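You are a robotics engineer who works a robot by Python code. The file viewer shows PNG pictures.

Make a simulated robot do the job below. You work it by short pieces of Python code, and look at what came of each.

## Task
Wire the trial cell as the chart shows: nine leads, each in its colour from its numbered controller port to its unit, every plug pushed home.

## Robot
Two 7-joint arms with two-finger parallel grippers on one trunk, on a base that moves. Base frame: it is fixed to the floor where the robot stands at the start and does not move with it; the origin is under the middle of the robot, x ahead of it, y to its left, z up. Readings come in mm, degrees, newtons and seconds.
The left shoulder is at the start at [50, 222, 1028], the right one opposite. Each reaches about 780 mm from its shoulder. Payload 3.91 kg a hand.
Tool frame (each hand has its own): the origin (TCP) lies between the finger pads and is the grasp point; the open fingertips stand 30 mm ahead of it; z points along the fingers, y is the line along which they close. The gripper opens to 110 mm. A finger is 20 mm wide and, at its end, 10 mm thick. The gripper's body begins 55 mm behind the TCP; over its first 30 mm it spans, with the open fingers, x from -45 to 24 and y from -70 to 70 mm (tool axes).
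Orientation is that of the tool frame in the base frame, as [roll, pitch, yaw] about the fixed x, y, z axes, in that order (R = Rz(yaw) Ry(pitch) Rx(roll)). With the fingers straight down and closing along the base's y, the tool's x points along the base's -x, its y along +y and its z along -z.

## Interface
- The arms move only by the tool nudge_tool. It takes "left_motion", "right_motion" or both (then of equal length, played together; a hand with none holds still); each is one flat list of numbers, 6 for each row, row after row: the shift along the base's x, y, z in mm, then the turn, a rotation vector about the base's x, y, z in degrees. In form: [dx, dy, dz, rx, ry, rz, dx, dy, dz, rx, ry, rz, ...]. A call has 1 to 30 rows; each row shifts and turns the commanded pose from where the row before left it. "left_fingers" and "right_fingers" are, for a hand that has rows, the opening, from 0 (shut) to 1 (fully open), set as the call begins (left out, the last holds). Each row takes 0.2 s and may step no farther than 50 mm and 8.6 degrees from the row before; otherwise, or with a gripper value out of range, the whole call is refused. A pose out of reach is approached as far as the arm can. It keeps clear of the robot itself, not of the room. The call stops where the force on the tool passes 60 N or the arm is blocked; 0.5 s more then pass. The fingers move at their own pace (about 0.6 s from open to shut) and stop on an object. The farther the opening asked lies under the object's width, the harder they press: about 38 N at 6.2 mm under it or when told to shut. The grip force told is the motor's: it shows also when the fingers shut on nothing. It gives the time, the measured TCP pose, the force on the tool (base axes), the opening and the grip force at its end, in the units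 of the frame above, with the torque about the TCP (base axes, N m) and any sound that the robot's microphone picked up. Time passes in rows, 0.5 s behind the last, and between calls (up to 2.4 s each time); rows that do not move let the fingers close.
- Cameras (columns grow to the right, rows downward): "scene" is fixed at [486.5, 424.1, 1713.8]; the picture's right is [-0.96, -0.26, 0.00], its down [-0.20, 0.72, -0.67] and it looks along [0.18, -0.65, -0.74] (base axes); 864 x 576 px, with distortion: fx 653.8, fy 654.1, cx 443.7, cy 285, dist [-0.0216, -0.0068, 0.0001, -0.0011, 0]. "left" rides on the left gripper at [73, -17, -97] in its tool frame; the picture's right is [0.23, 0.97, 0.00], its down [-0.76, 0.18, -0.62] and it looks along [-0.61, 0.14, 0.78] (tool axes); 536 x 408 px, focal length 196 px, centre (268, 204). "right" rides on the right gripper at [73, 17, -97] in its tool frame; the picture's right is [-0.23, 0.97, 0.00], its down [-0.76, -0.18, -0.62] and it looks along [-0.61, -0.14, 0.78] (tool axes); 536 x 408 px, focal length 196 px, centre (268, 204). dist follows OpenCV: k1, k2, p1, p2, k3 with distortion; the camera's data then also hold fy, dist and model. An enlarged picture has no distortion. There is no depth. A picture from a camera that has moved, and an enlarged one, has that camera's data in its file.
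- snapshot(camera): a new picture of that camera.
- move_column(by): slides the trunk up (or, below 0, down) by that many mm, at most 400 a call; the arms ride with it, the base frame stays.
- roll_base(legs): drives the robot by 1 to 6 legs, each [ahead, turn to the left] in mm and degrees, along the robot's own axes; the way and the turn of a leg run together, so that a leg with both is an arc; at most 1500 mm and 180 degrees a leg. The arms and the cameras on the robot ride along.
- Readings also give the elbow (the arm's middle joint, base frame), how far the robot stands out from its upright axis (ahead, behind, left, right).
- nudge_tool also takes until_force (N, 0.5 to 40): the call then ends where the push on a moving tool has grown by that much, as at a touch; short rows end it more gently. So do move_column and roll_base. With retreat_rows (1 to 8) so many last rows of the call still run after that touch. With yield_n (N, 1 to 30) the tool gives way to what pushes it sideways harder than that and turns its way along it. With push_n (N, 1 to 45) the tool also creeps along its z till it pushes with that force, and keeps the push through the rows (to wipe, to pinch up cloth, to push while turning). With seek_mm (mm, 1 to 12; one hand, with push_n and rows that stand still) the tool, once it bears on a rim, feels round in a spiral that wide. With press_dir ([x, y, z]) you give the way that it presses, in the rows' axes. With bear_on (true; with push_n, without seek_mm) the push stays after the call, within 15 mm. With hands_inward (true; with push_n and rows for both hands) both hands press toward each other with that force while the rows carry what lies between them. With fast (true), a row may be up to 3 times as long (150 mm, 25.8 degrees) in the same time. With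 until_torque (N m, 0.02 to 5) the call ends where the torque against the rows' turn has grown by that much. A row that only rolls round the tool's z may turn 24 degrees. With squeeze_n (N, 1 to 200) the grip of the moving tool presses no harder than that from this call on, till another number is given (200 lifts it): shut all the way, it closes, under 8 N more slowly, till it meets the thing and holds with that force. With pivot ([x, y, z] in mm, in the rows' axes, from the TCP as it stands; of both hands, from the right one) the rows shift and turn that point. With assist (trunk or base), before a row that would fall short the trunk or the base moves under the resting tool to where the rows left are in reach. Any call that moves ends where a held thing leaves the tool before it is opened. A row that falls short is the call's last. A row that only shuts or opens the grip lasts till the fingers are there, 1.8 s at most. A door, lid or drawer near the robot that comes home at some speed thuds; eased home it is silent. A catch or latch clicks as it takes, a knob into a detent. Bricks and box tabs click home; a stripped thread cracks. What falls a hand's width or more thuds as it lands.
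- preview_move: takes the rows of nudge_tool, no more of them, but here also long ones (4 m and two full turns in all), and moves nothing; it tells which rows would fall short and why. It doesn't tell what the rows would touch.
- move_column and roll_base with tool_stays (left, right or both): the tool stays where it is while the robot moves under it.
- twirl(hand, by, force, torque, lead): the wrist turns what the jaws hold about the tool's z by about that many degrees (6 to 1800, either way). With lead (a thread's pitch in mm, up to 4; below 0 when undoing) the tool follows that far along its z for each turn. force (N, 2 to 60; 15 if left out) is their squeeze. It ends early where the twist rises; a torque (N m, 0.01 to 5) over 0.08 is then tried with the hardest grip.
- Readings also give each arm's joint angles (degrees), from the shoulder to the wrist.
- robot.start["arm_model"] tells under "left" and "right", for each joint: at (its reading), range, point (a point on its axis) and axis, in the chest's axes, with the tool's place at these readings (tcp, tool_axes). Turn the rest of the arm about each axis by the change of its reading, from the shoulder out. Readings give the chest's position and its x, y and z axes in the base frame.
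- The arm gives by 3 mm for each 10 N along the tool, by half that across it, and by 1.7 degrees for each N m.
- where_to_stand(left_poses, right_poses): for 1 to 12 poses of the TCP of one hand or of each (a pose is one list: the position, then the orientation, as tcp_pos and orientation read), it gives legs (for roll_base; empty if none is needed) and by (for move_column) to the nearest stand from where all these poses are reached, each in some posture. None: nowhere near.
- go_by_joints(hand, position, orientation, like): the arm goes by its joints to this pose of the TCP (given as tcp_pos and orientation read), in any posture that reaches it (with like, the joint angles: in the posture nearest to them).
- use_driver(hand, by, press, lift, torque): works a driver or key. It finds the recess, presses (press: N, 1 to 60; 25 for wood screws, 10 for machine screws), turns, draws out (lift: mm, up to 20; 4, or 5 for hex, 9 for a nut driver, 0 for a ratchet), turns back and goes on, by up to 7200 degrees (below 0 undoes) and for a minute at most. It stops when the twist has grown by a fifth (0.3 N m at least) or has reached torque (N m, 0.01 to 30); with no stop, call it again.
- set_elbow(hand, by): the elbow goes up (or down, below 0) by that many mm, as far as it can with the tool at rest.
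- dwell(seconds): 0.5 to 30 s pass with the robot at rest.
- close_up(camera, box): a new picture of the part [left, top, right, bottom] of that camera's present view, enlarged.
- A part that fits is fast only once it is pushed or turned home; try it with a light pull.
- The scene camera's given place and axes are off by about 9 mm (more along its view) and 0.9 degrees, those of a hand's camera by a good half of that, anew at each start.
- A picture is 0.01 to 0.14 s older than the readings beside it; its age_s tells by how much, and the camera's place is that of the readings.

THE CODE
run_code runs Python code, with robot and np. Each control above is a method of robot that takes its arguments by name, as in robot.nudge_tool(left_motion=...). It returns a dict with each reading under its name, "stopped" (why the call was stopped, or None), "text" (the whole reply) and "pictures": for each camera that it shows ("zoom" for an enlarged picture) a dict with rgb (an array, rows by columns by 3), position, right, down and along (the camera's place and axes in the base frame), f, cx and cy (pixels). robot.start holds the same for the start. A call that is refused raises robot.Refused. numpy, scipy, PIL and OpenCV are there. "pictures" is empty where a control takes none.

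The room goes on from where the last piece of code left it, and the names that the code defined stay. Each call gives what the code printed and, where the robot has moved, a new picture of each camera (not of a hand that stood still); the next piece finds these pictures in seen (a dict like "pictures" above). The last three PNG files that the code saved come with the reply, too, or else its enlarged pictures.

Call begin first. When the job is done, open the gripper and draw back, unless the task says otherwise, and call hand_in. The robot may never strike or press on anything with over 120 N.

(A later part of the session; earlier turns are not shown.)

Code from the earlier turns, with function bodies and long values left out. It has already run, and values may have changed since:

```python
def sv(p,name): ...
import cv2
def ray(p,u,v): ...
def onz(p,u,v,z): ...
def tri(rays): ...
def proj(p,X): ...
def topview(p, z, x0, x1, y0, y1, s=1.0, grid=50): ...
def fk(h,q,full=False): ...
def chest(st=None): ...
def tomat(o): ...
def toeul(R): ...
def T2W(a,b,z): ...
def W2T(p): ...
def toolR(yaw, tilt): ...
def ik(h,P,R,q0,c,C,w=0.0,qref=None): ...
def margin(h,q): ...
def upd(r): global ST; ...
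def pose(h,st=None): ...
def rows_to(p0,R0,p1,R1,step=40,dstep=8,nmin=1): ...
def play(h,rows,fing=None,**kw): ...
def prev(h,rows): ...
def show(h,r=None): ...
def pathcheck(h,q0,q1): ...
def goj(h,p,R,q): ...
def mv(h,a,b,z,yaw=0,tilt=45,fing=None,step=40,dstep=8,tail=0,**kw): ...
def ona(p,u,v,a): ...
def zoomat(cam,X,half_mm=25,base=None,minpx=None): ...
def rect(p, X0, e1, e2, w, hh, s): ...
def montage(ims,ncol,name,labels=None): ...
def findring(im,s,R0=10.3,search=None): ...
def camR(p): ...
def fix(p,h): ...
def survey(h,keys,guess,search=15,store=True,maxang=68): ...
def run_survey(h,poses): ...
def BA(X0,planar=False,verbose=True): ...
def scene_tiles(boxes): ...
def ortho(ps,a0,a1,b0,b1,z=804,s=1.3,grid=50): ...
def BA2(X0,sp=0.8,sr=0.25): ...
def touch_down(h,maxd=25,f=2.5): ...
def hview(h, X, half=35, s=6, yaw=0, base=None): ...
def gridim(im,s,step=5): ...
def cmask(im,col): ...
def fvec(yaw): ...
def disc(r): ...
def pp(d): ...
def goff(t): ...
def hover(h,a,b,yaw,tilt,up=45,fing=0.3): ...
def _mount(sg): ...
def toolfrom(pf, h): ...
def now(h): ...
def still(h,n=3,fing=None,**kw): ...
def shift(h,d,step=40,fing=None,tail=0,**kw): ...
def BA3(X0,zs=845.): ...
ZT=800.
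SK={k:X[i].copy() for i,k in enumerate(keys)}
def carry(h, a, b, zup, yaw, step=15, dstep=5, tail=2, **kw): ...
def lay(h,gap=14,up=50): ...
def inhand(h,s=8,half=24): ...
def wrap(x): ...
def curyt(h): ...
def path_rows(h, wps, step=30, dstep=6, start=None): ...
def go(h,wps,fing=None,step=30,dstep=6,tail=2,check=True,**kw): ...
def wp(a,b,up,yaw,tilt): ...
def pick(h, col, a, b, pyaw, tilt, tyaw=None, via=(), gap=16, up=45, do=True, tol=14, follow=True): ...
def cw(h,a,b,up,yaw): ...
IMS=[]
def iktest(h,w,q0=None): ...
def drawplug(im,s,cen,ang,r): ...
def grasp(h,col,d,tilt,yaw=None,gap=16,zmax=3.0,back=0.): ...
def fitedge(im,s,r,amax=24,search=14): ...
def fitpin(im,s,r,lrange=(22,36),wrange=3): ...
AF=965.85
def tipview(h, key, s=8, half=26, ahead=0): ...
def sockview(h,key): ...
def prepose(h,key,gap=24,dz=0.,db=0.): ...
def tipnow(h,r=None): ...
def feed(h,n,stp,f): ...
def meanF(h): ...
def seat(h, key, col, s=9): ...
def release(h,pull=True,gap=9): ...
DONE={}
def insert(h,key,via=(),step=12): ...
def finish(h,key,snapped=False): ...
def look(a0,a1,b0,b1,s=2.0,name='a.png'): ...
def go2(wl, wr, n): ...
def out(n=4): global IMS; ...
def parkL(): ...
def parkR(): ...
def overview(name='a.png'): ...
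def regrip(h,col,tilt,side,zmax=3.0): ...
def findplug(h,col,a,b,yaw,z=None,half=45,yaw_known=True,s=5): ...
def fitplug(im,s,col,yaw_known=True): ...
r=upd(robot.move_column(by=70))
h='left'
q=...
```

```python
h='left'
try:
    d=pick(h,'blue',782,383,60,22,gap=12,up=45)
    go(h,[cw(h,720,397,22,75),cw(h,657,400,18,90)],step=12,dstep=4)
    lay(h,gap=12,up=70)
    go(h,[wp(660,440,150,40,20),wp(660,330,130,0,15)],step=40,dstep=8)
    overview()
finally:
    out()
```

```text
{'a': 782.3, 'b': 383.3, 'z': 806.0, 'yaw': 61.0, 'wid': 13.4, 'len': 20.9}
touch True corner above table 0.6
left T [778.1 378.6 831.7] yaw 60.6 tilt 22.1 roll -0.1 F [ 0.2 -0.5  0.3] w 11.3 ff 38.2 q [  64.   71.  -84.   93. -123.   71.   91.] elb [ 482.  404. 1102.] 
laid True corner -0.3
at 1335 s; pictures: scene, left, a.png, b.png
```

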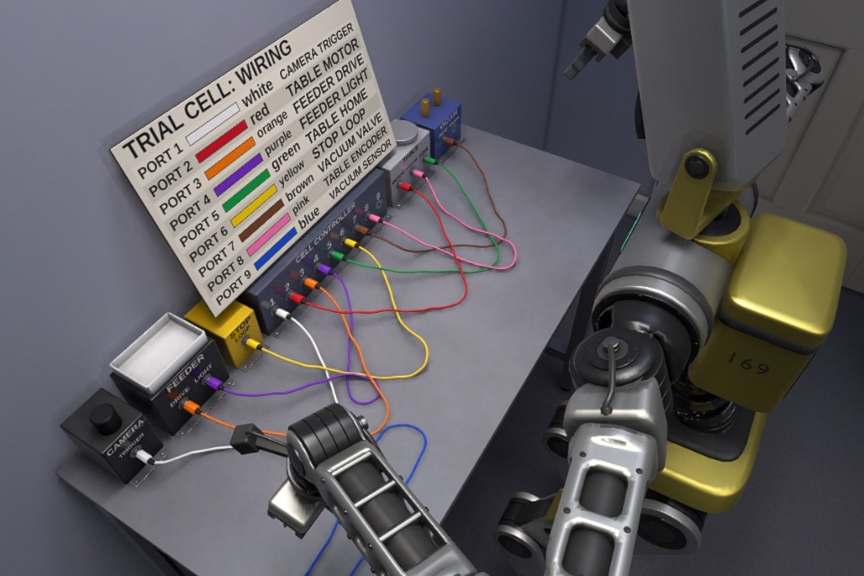

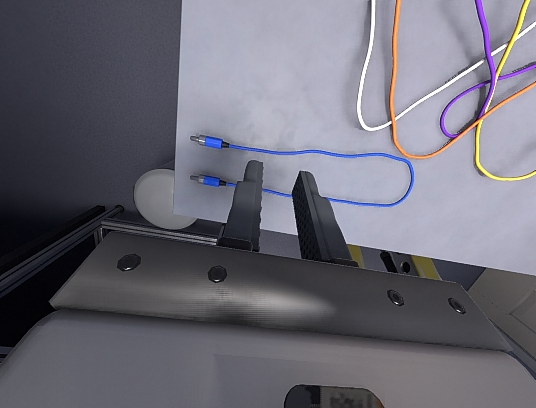

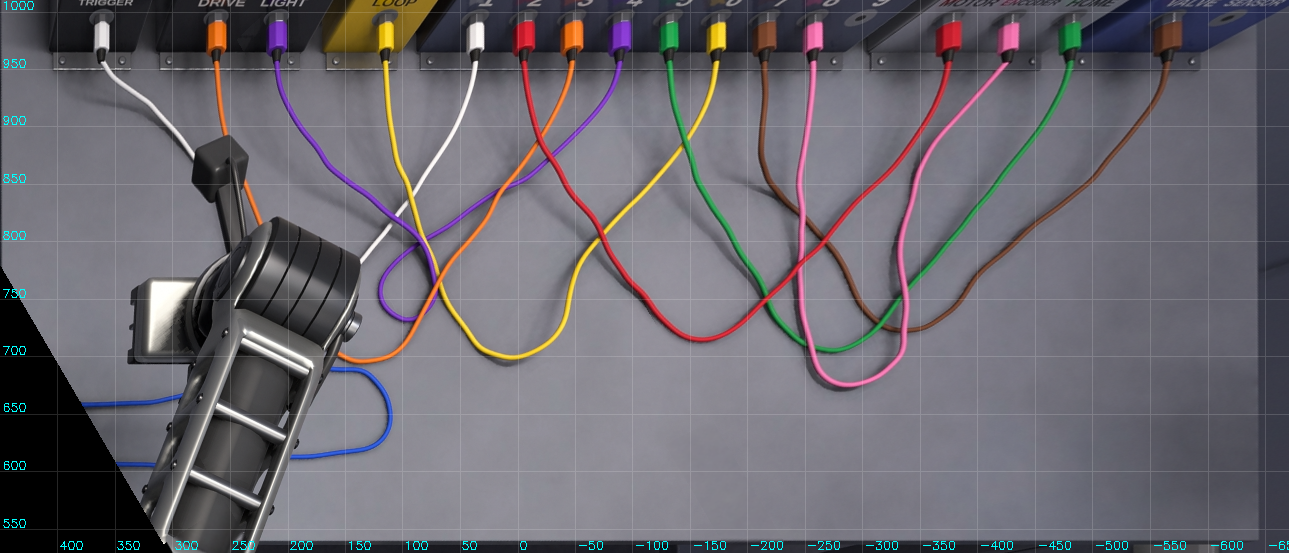

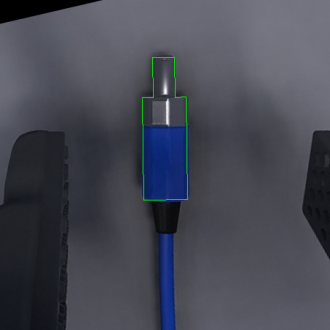

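```python
try:
    go('left',[wp(650,520,180,0,30)],step=45,dstep=8)
    h='right';q=None
    for w in [wp(740,-400,170,0,20),wp(700,-100,120,0,0),wp(650,112,50,0,0),wp(650,112,0,0,0),wp(625,0,10,0,0),wp(622,-200,10,0,0),wp(620,-320,10,0,0),wp(620,-440,10,0,0)]:
        q=iktest(h,w,q)
    go(h,[wp(740,-400,170,0,20),wp(700,-100,120,0,0),wp(645,112,45,0,0)],fing=0.3,step=40,dstep=8,tail=3)
    show(h)
    im,zf=hview(h,T2W(650,112,ZT+2.2),50,6,0);IMS.append(im)
finally:
    out()
```

```text
[ 732. -400. 1002.    0.   20.] e 0.0 [  99.   80.  -93.  128. -100.   81.   50.]
[ 698. -100.  950.    0.    0.] e 0.0 [ 92.  18. -94. 108. -89.  86.  90.]
[648. 112. 880.   0.   0.] e 6.0 [  73.  -22.  -90.   70. -107.   90.   93.]
[648. 112. 830.   0.   0.] e 7.0 [  64.  -22.  -90.   67. -116.   89.   90.]
[623.  -0. 840.   0.   0.] e 0.0 [  64.   -1.  -90.   99. -116.   94.  100.]
[ 620. -200.  840.    0.    0.] e 0.0 [  64.   39.  -91.  130. -117.   89.   91.]
[ 618. -320.  840.    0.    0.] e 0.0 [  64.   67.  -91.  136. -116.   80.   72.]
[ 618. -440.  840.    0.    0.] e 0.0 [  64.   89.  -91.  130. -109.   69.   45.]
right T [642.2 109.8 873.5] yaw -0.1 tilt 0.1 roll 0.1 F [ 0.3 -0.2  0.6] w 32.3 ff 0.0 q [  74.  -24.  -92.   69. -106.   89.   94.] elb [ 640. -178. 1072.]
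at 1341 s; pictures: scene, right, left, b.png
```

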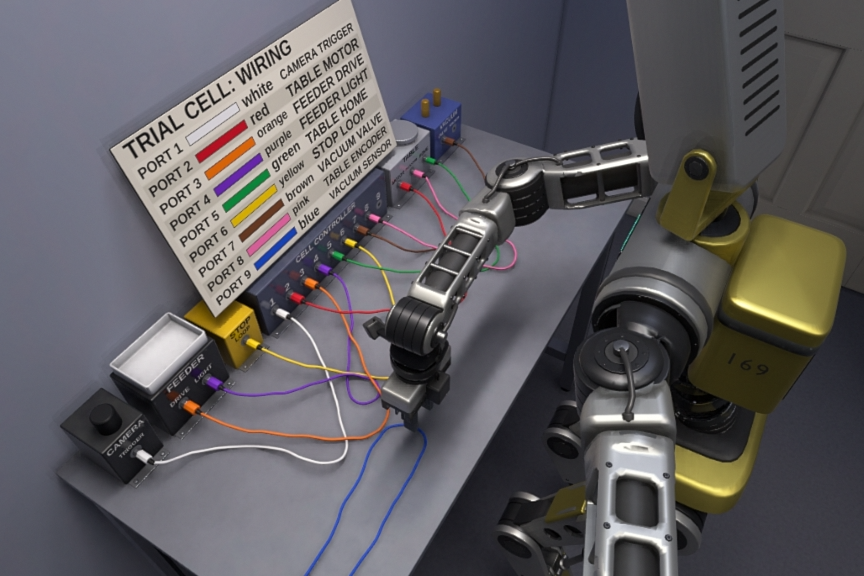

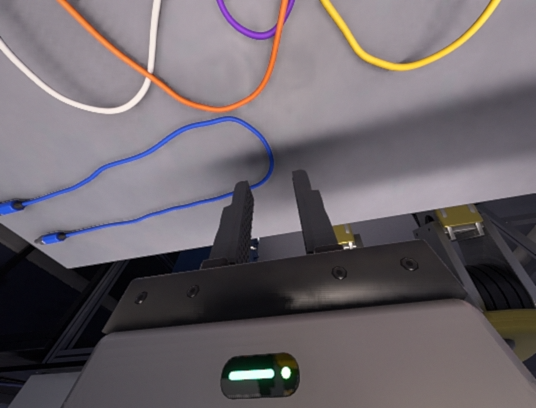

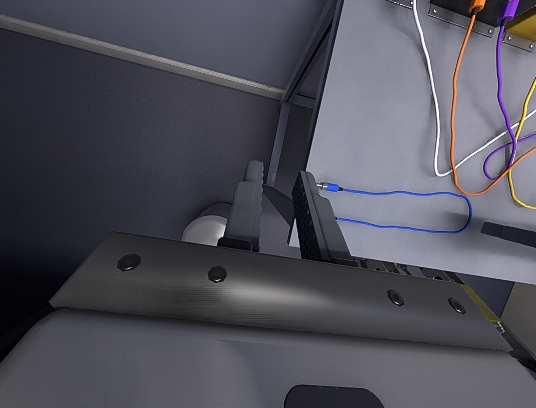

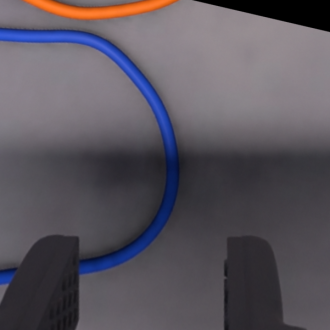

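```python
h='right'
try:
    go(h,[wp(650,103,12,0,0)],step=10,tail=2)
    r=upd(robot.nudge_tool(right_motion=[0,0,-1,0,0,0]*18,until_force=2.5));print(r['stopped']);show(h)
    shift(h,[0,0,0.6],tail=1)
    r=still(h,7,0.0,squeeze_n=14);show(h)
    w=r['right_gripper_width']
    if 1.5<w<6:
        go(h,[wp(640,85,10,0,0),wp(622,-25,10,0,0)],step=12)
        show(h);overview()
finally:
    out()
```

```text
stopped in row 17 (right hand): the force on the tool changed by as much as was asked; the commanded pose now lies on the row's line, as far along as the tool got
right T [650.4 104.1 830.4] yaw -0.1 tilt 0.1 roll 0.0 F [ 0.3 -0.6  0.8] w 32.3 ff 0.0 q [  70.  -22.  -96.   66. -108.   84.   92.] elb [ 636. -183. 1056.] 
right T [650.3 103.2 831.8] yaw -0.2 tilt -0.4 roll 0.0 F [ 0.1 -0.2  0.8] w 3.4 ff 16.9 q [  70.  -22.  -96.   66. -108.   84.   91.] elb [ 639. -184. 1055.] 
right T [620.7 -24.3 838.6] yaw 0.4 tilt 0.3 roll -0.1 F [ 0.2  0.1 -0.6] w 3.4 ff 17.3 q [  72.    3.  -98.  104. -110.   87.  104.] elb [ 670. -307. 1053.]
at 1353 s; pictures: scene, right, a.png
```

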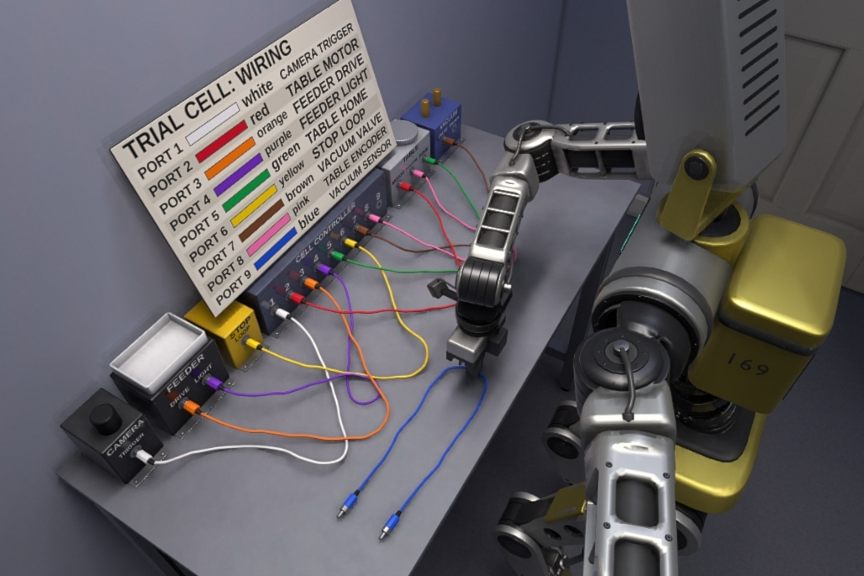

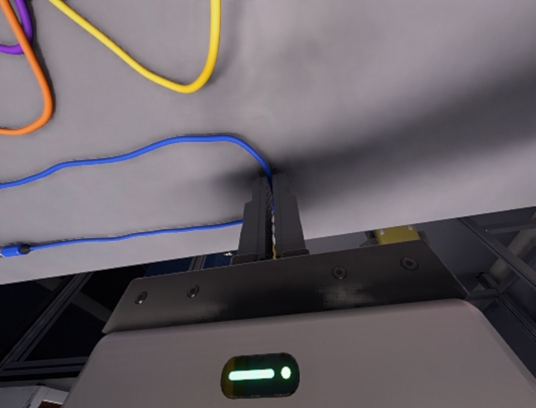

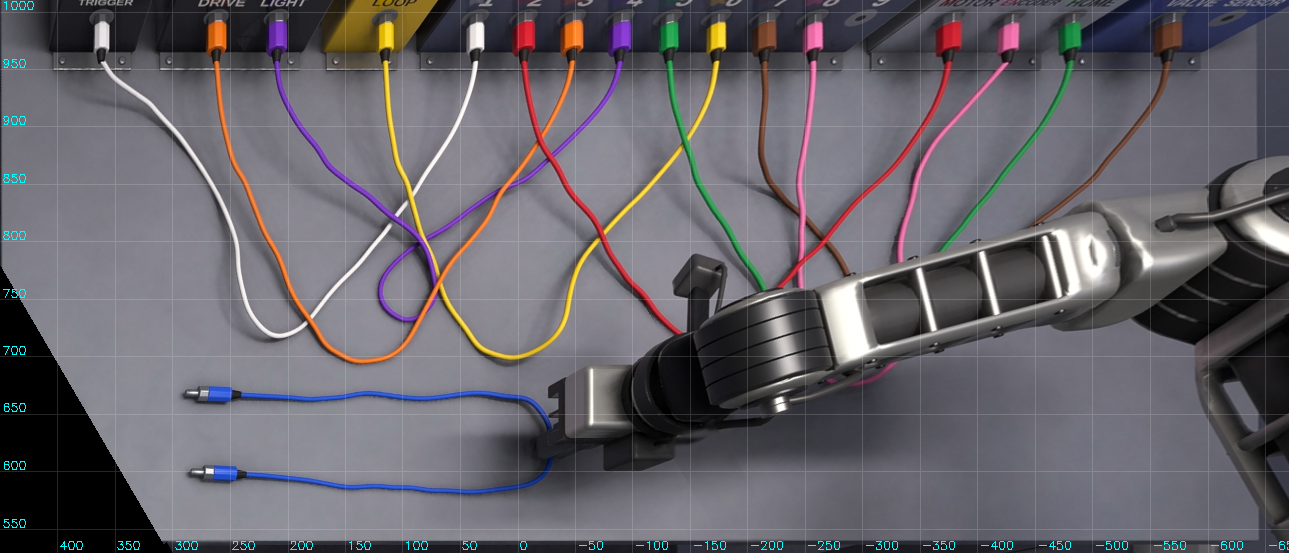

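```python
h='right'
for w in [wp(585,-130,0,90,33),wp(585,-130,45,90,33),wp(655,-130,0,90,33),wp(655,-130,45,90,33)]: iktest(h,w,np.array([74.,46,-110,129,-119,41,0]))
try:
    go(h,[wp(615,-150,10,0,0),wp(613,-300,10,0,0),wp(620,-420,10,0,0)],step=14)
    shift(h,[0,0,-7],4,tail=1)
    still(h,4,0.25,squeeze_n=200)
    shift(h,[0,0,80],15)
    go(h,[wp(700,-520,190,0,25)],step=40)
    overview()
finally:
    out()
```

```text
[ 585. -142.  831.   90.   33.] e 0.0 [  70.   48. -110.  135. -129.   44.    7.]
[ 585. -142.  876.   90.   33.] e 0.0 [  77.   49. -107.  140. -121.   47.    8.]
[ 655. -142.  831.   90.   33.] e 0.0 [  76.   45. -109.  122. -110.   39.   -9.]
[ 655. -142.  876.   90.   33.] e 0.0 [  81.   47. -105.  127. -104.   44.   -9.]
at 1365 s; pictures: scene, right, a.png
```

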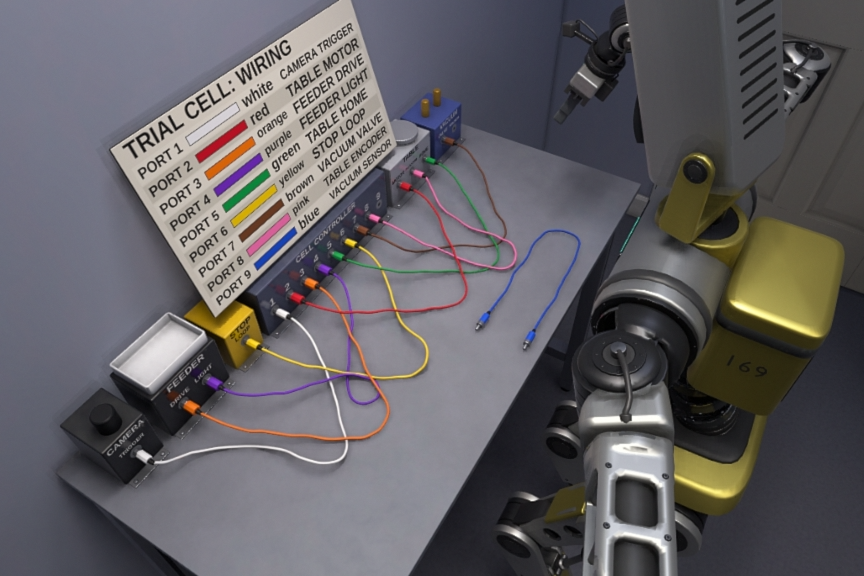

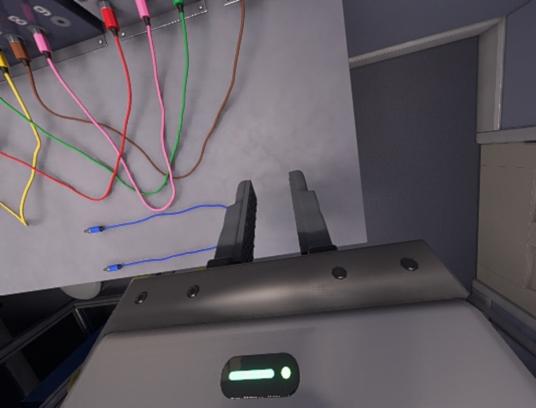

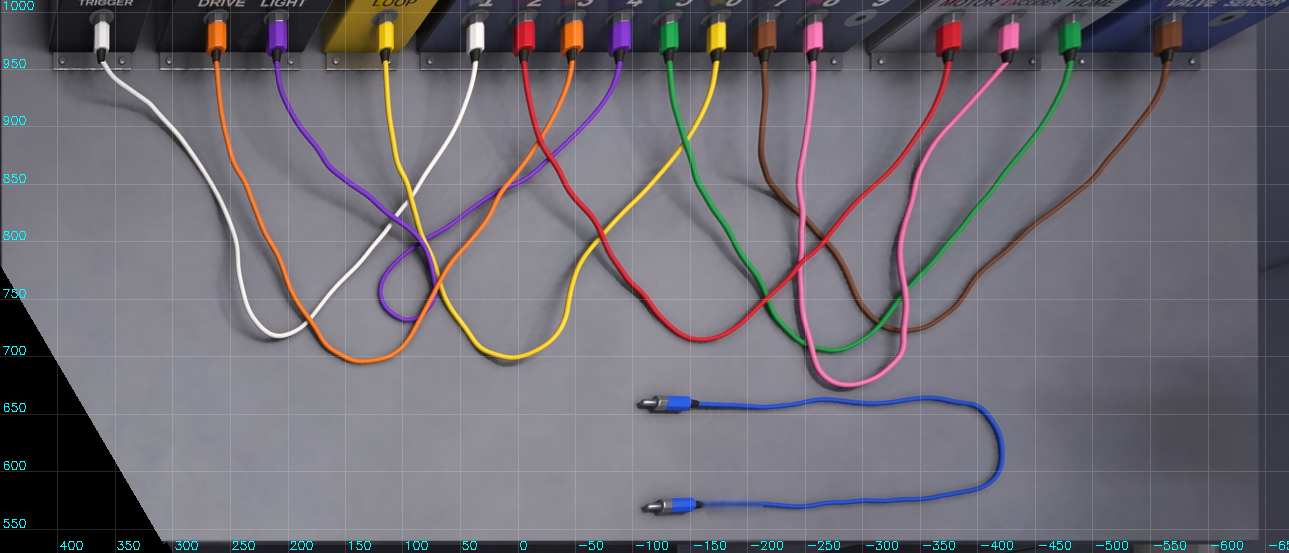

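```python
h='right'
try:
    d=pick(h,'blue',658,-136,90,33,via=[wp(760,-350,160,35,33),wp(710,-160,110,80,33)],gap=12,up=45)
    IMS.append(inhand(h))
    go(h,[cw(h,690,-145,65,78),cw(h,770,-210,115,45),cw(h,840,-330,130,15),cw(h,870,-460,120,0),cw(h,880,-555,90,0)],step=18,dstep=5)
    overview()
finally:
    out()
```

```text
{'a': 660.2, 'b': -134.1, 'z': 806.0, 'yaw': 88.5, 'wid': 12.9, 'len': 20.8}
touch True corner above table -0.1
right T [ 658.3 -144.3  831.6] yaw 88.3 tilt 33.2 roll -0.0 F [-0.4 -0.2 -1.1] w 11.4 ff 37.7 q [  71.   46. -104.  122. -111.   41.  -10.] elb [ 598. -517. 1077.] 
in hand: body ahead 9.8 (plan 11.7) lat 0.2 dz 24.8 edges 7.5 7.7
at 1383 s; pictures: scene, right, a.png, b.png
```

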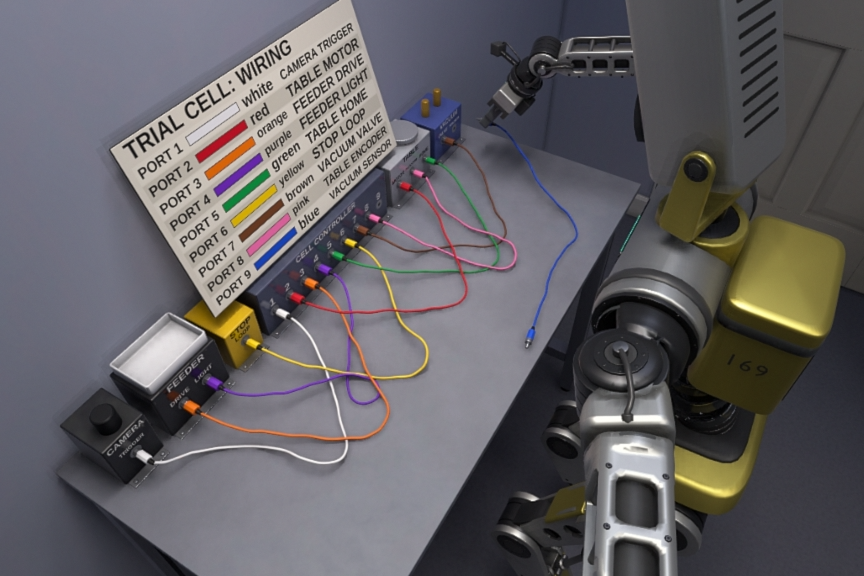

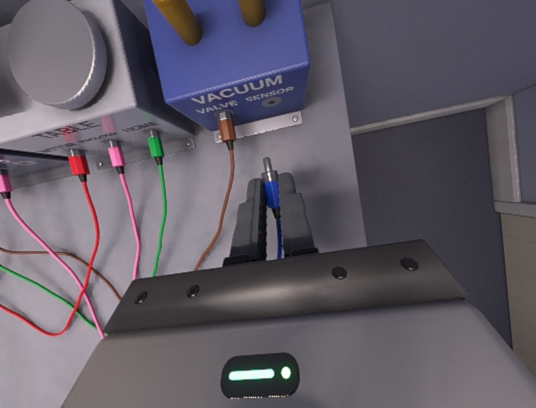

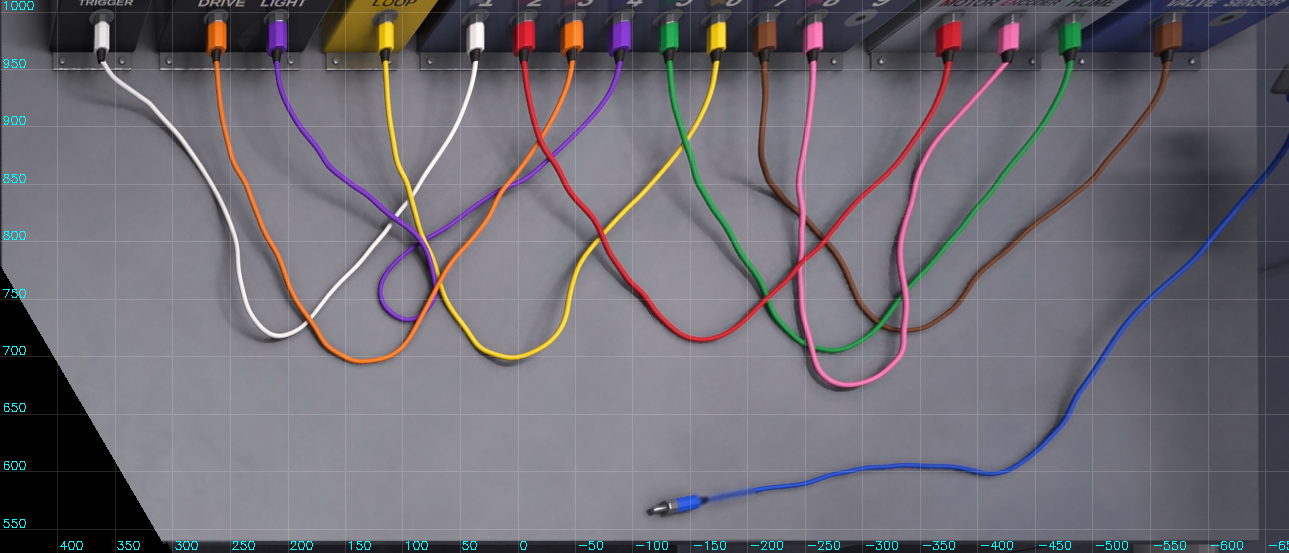

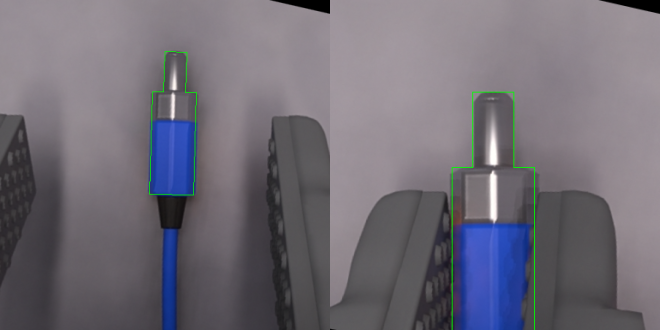

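```python
h='right'
try:
    insert(h,'vs')
    print(DONE)
    go(h,[wp(780,-540,170,0,30),wp(700,-540,200,0,30)],step=40); overview()
finally:
    out()
```

```text
socket [ 965.9 -564.8  844.5] [ 965.7 -564.8  845. ] r 3.5 sc 11.6 tip [ 941.8 -564.6  846.4] [ 941.7 -564.5  846.4] z 846.3
feed stop=True depth 6.5 b -565.2 z 844.2 F [-1.8 -0.6  1.4] M [0.01, 0.01, 0.01] []
feed stop=False depth 12.5 b -565.0 z 843.2 F [-17.9   2.9   2.7] M [0.04, 0.26, 0.08] ['heard: snap']
F0 -0.9 test pull stop=True depth 12.5 -> 13.1 [ 1.  -0.  -2.2] None
{'vv': 'brown', 'p7': 'brown', 'p8': 'pink', 'p1': 'white', 'p4': 'purple', 'p6': 'yellow', 'fl': 'purple', 'stop': 'yellow', 'te': 'pink', 'cam': 'white', 'fd': 'orange', 'p3': 'orange', 'p5': 'green', 'th': 'green', 'tm': 'red', 'p2': 'red', 'vs': 'blue'}
at 1404 s; pictures: scene, right, a.png, b.png
```

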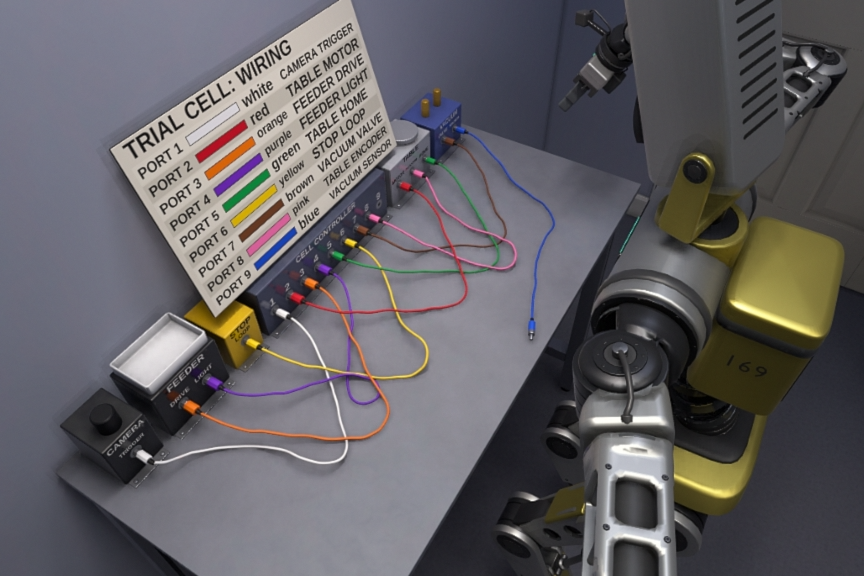

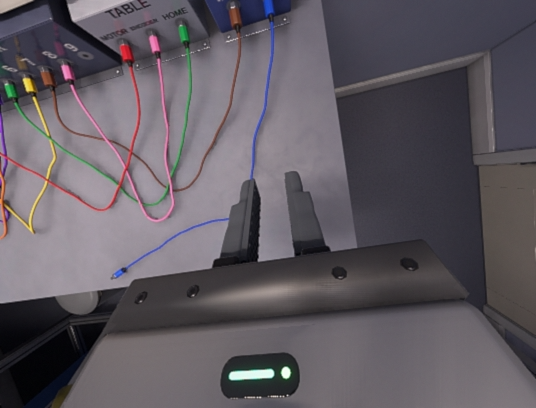

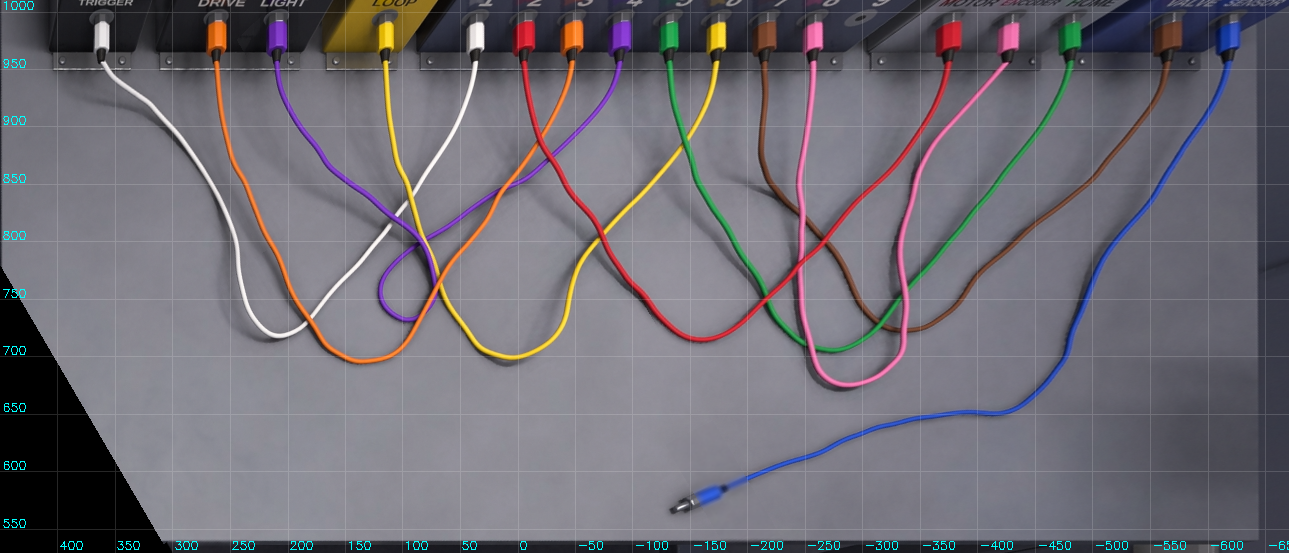

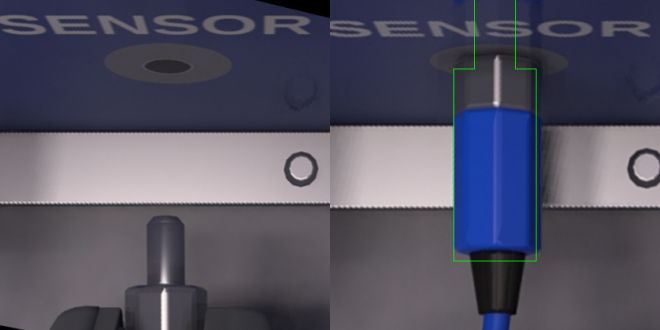

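```python
h='right'
try:
    d=pick(h,'blue',580,-159,114,33,via=[wp(760,-350,160,35,33),wp(680,-160,110,95,33)],gap=12,up=42)
    IMS.append(inhand(h))
finally:
    out()
```

```text
{'a': 579.3, 'b': -161.9, 'z': 806.0, 'yaw': 113.3, 'wid': 12.6, 'len': 20.7}
touch True corner above table 0.3
right T [ 583.7 -173.7  831. ] yaw 113.6 tilt 32.9 roll -0.0 F [0.3 0.1 0. ] w 10.9 ff 38.3 q [  67.   53. -102.  130.  -99.   49.  -41.] elb [ 572. -539. 1068.] 
in hand: body ahead 12.6 (plan 11.7) lat -0.3 dz 25.0 edges 7.7 7.7
at 1415 s; pictures: scene, right, b.png
```

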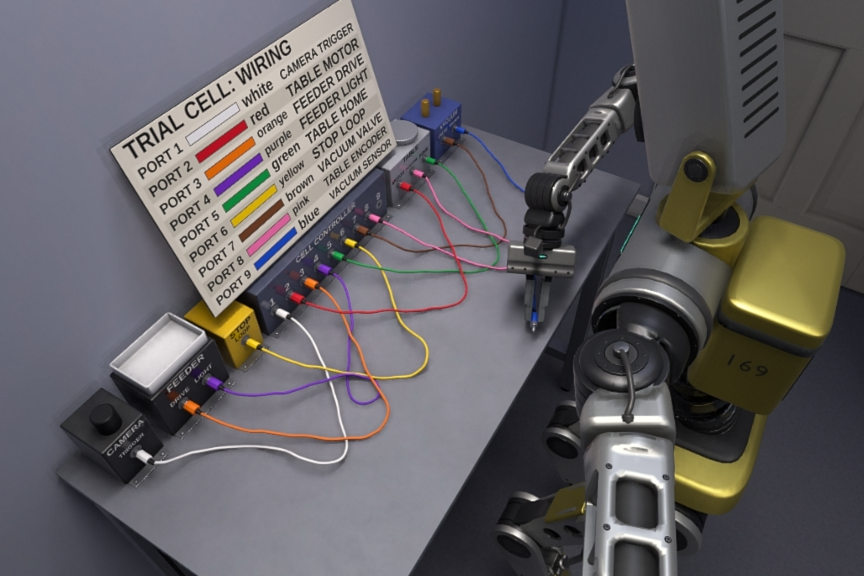

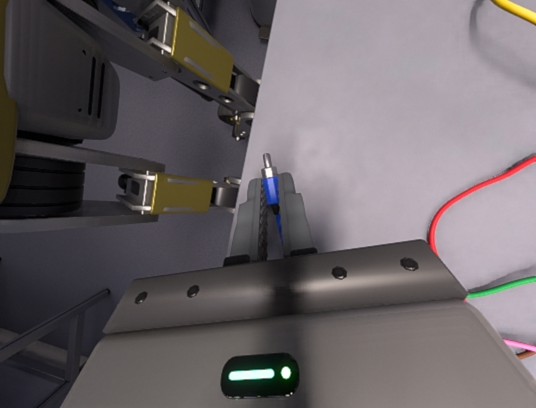

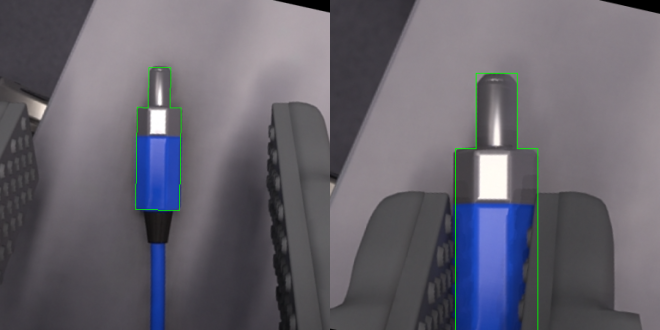

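```python
h='right'
try:
    go(h,[cw(h,650,-160,70,95),cw(h,750,-190,120,55),cw(h,830,-235,120,15),cw(h,875,-258,90,0)],step=18,dstep=5)
    insert(h,'p9')
    print(DONE,len(DONE))
    parkR(); overview()
finally:
    out()
```

```text
socket [ 965.8 -260.9  849.3] [ 967.3 -260.5  845. ] r 3.4 sc 11.8 tip [ 942.9 -258.5  844.8] [ 942.9 -258.8  844.8] z 844.7
feed stop=True depth 6.9 b -260.0 z 845.5 F [-0.3  0.6 -1.3] M [0.04, 0.02, 0.01] []
feed stop=False depth 12.8 b -260.6 z 844.9 F [-14.6   1.1   2.7] M [0.04, 0.2, 0.04] ['heard: snap']
F0 -1.3 test pull stop=True depth 12.8 -> 11.8 [-0.4  1.7 -1.1] None
{'vv': 'brown', 'p7': 'brown', 'p8': 'pink', 'p1': 'white', 'p4': 'purple', 'p6': 'yellow', 'fl': 'purple', 'stop': 'yellow', 'te': 'pink', 'cam': 'white', 'fd': 'orange', 'p3': 'orange', 'p5': 'green', 'th': 'green', 'tm': 'red', 'p2': 'red', 'vs': 'blue', 'p9': 'blue'} 18
at 1442 s; pictures: scene, right, a.png, b.png
```

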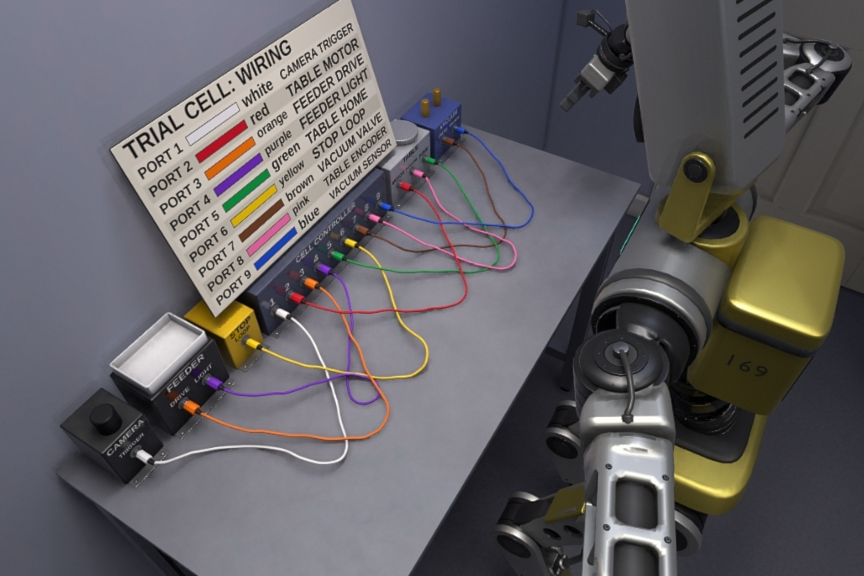

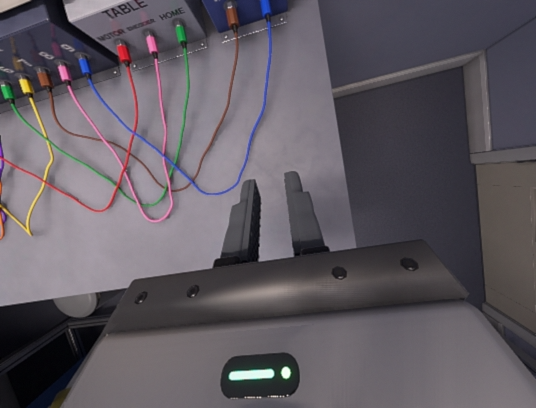

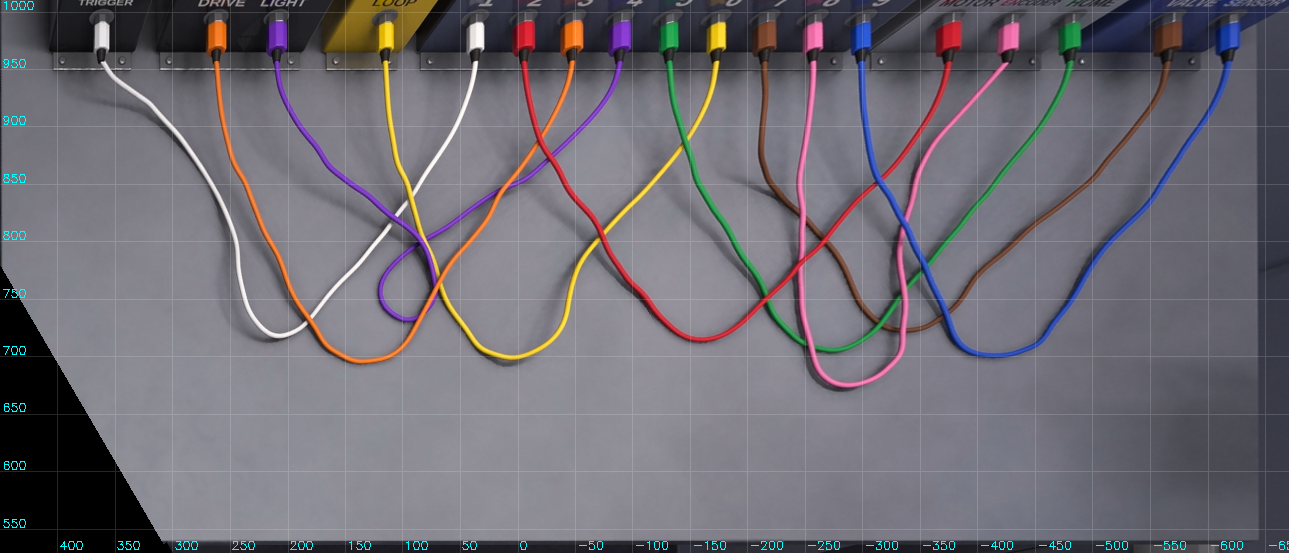

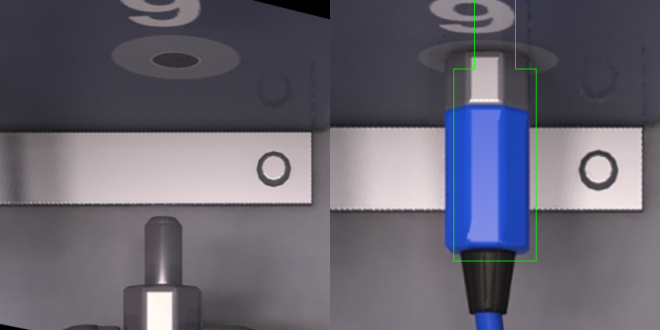

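```python
from PIL import Image
r=upd(robot.dwell(seconds=3));print(r.get('heard'))
ims=[]
for box in [(100,320,280,480),(250,190,400,330),(375,100,485,205),(110,0,400,320)]:
    z=robot.close_up(camera='scene',box=list(box))['pictures']['zoom']['rgb'];ims.append(z);print(z.shape)
Image.fromarray(np.hstack([cv2.resize(i,(int(i.shape[1]*700/i.shape[0]),700)) for i in ims[:2]])).save('c1.png')
Image.fromarray(np.hstack([cv2.resize(i,(int(i.shape[1]*700/i.shape[0]),700)) for i in ims[2:]])).save('c2.png')
```

```text
None
(576, 864, 3)
(576, 864, 3)
(576, 864, 3)
(576, 864, 3)
at 1445 s; pictures: scene
```

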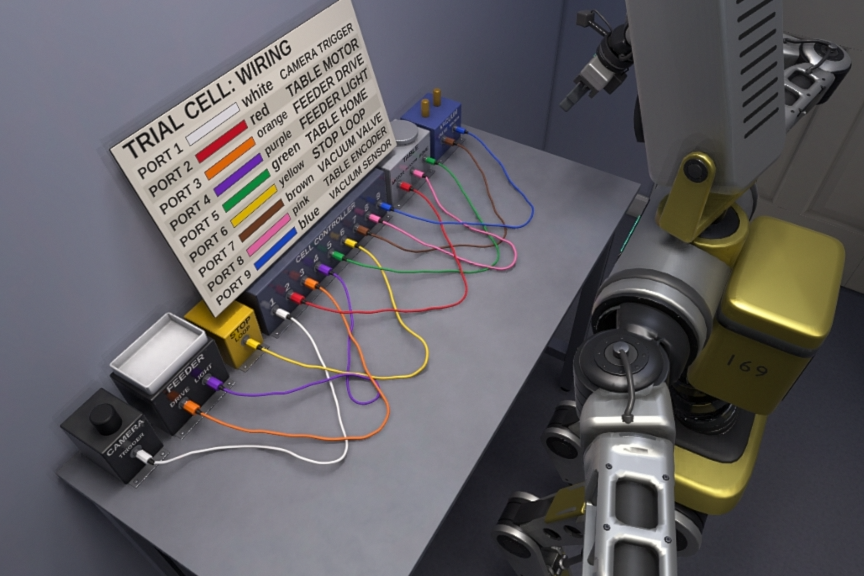

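```python
import os;print(os.getcwd(),[f for f in os.listdir('.') if f.endswith('.png')])
Image.fromarray(np.hstack(ims[:2])).save('a.png')
Image.fromarray(np.hstack(ims[2:])).save('b.png')
```

```text
/workdir/runs/start0 ['a.png', 'c2.png', 'c.png', 'c1.png', 'b.png']
at 1445 s; pictures: a.png, b.png
```

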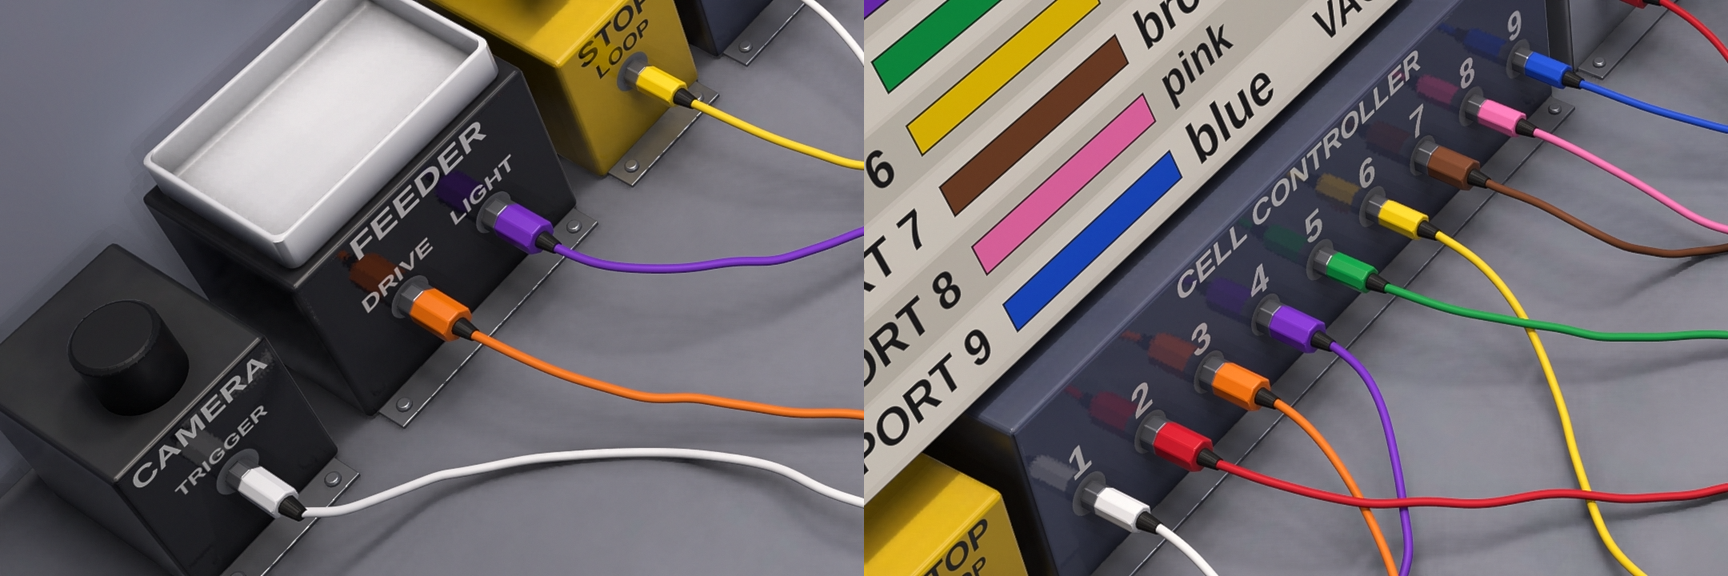

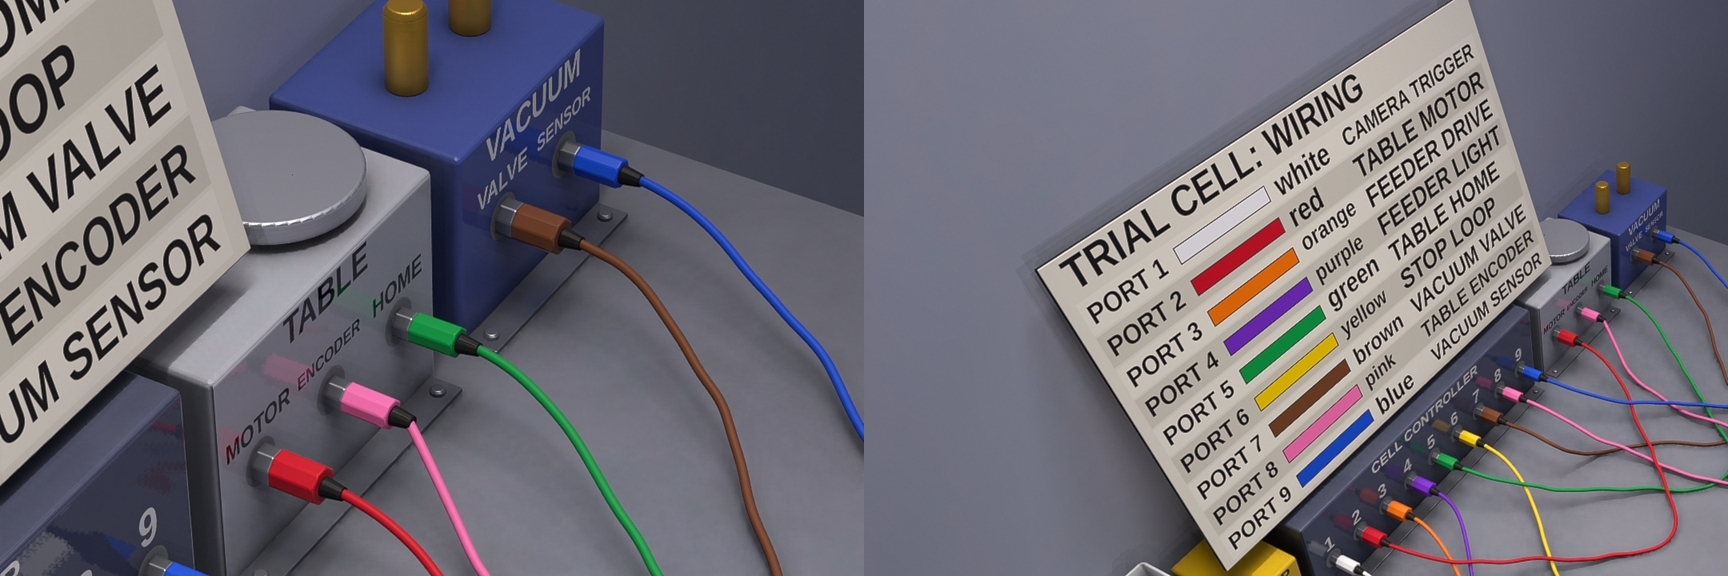

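```python
r=upd(robot.nudge_tool(left_motion=[0]*6*4,right_motion=[0]*6*4,left_fingers=1.0,right_fingers=1.0));show('left');show('right')
tiles=[]
for key in ['cam','fd','fl','stop','p1','p2','p3','p4','p5','p6','p7','p8','p9','tm','te','th','vv','vs']:
    X=T2W(AF-16,SK[key][1],845.)
    im,zf=hview('scene',X,26,5,0)
    im=np.ascontiguousarray(im[:,50:210]);y=int((26-16+28.5)*5);cv2.line(im,(0,y),(30,y),(0,255,0),1);cv2.line(im,(130,y),(160,y),(0,255,0),1)
    cv2.putText(im,key,(2,250),0,0.6,(0,255,255),2);tiles.append(im)
Image.fromarray(np.vstack([np.hstack(tiles[:9]),np.hstack(tiles[9:])])).save('a.png')
```

```text
left T [ 639.   520.3 1011.6] yaw -0.1 tilt 29.7 roll 0.0 F [ 0.2  0.8 -0.1] w 109.9 ff 0.2 q [ 78. 113. -78.  94. -74.  63. -22.] elb [ 284.  405. 1170.] 
right T [ 688.7 -539.8 1033.4] yaw -0.5 tilt 30.4 roll 0.2 F [ 0.1  0.9 -0.7] w 109.7 ff 0.1 q [ 85. 109. -76. 126. -93.  68.  20.] elb [ 313. -606. 1157.] 
at 1447 s; pictures: scene, right, left, a.png
```

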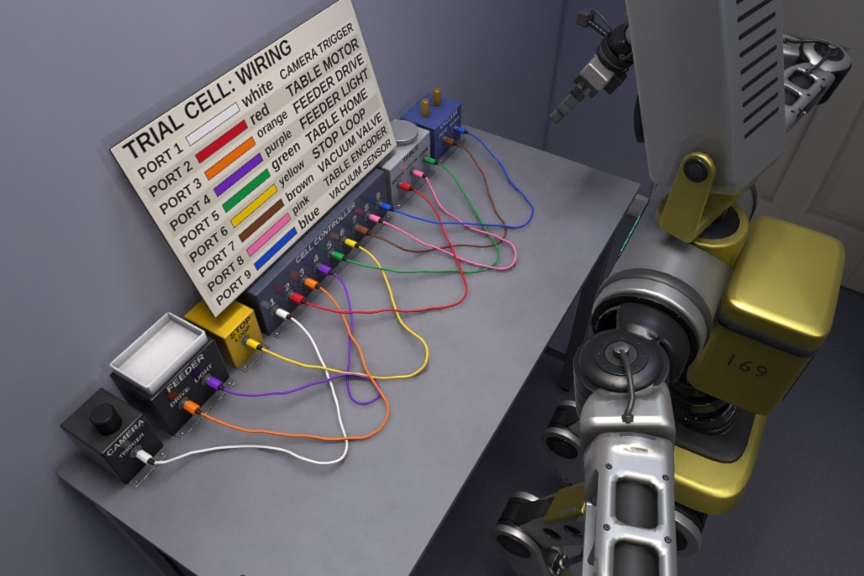

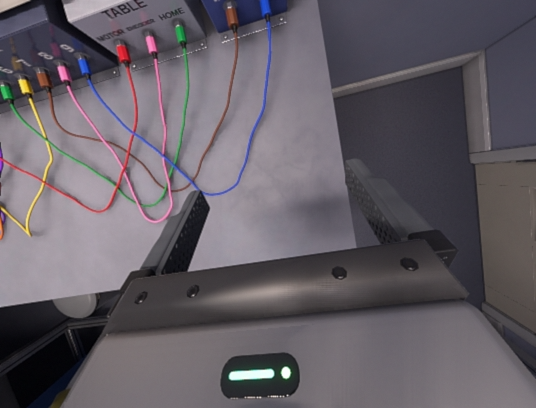

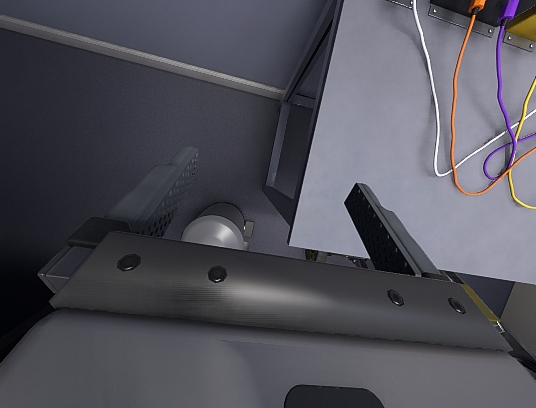

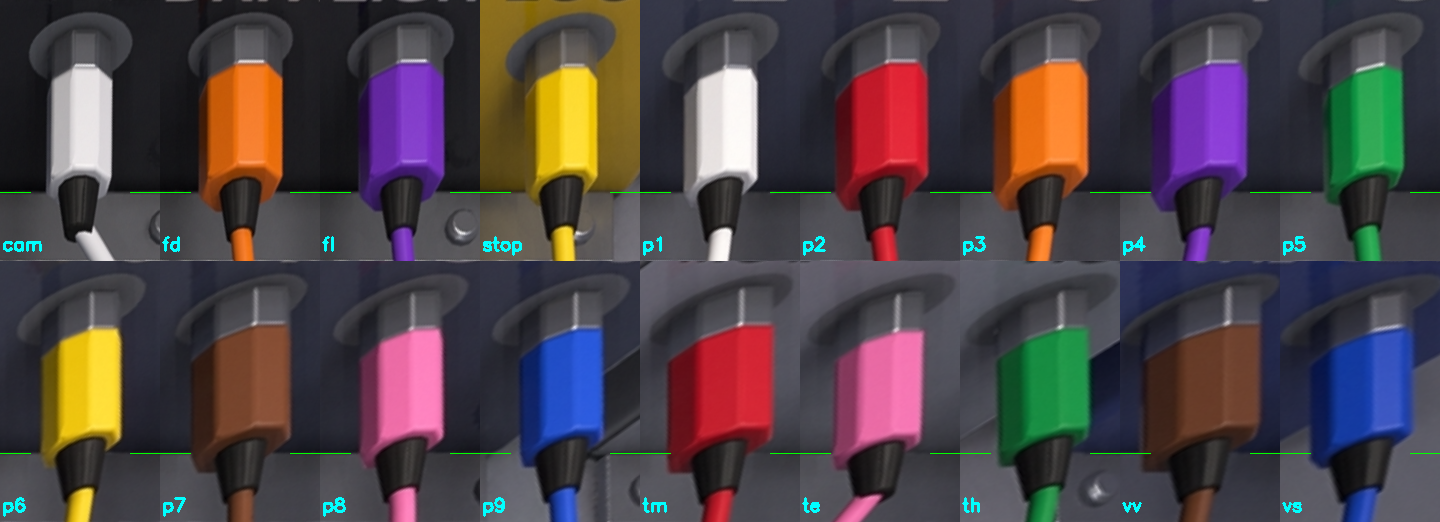

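Request:
hand_in()

```text
Handed in.
```

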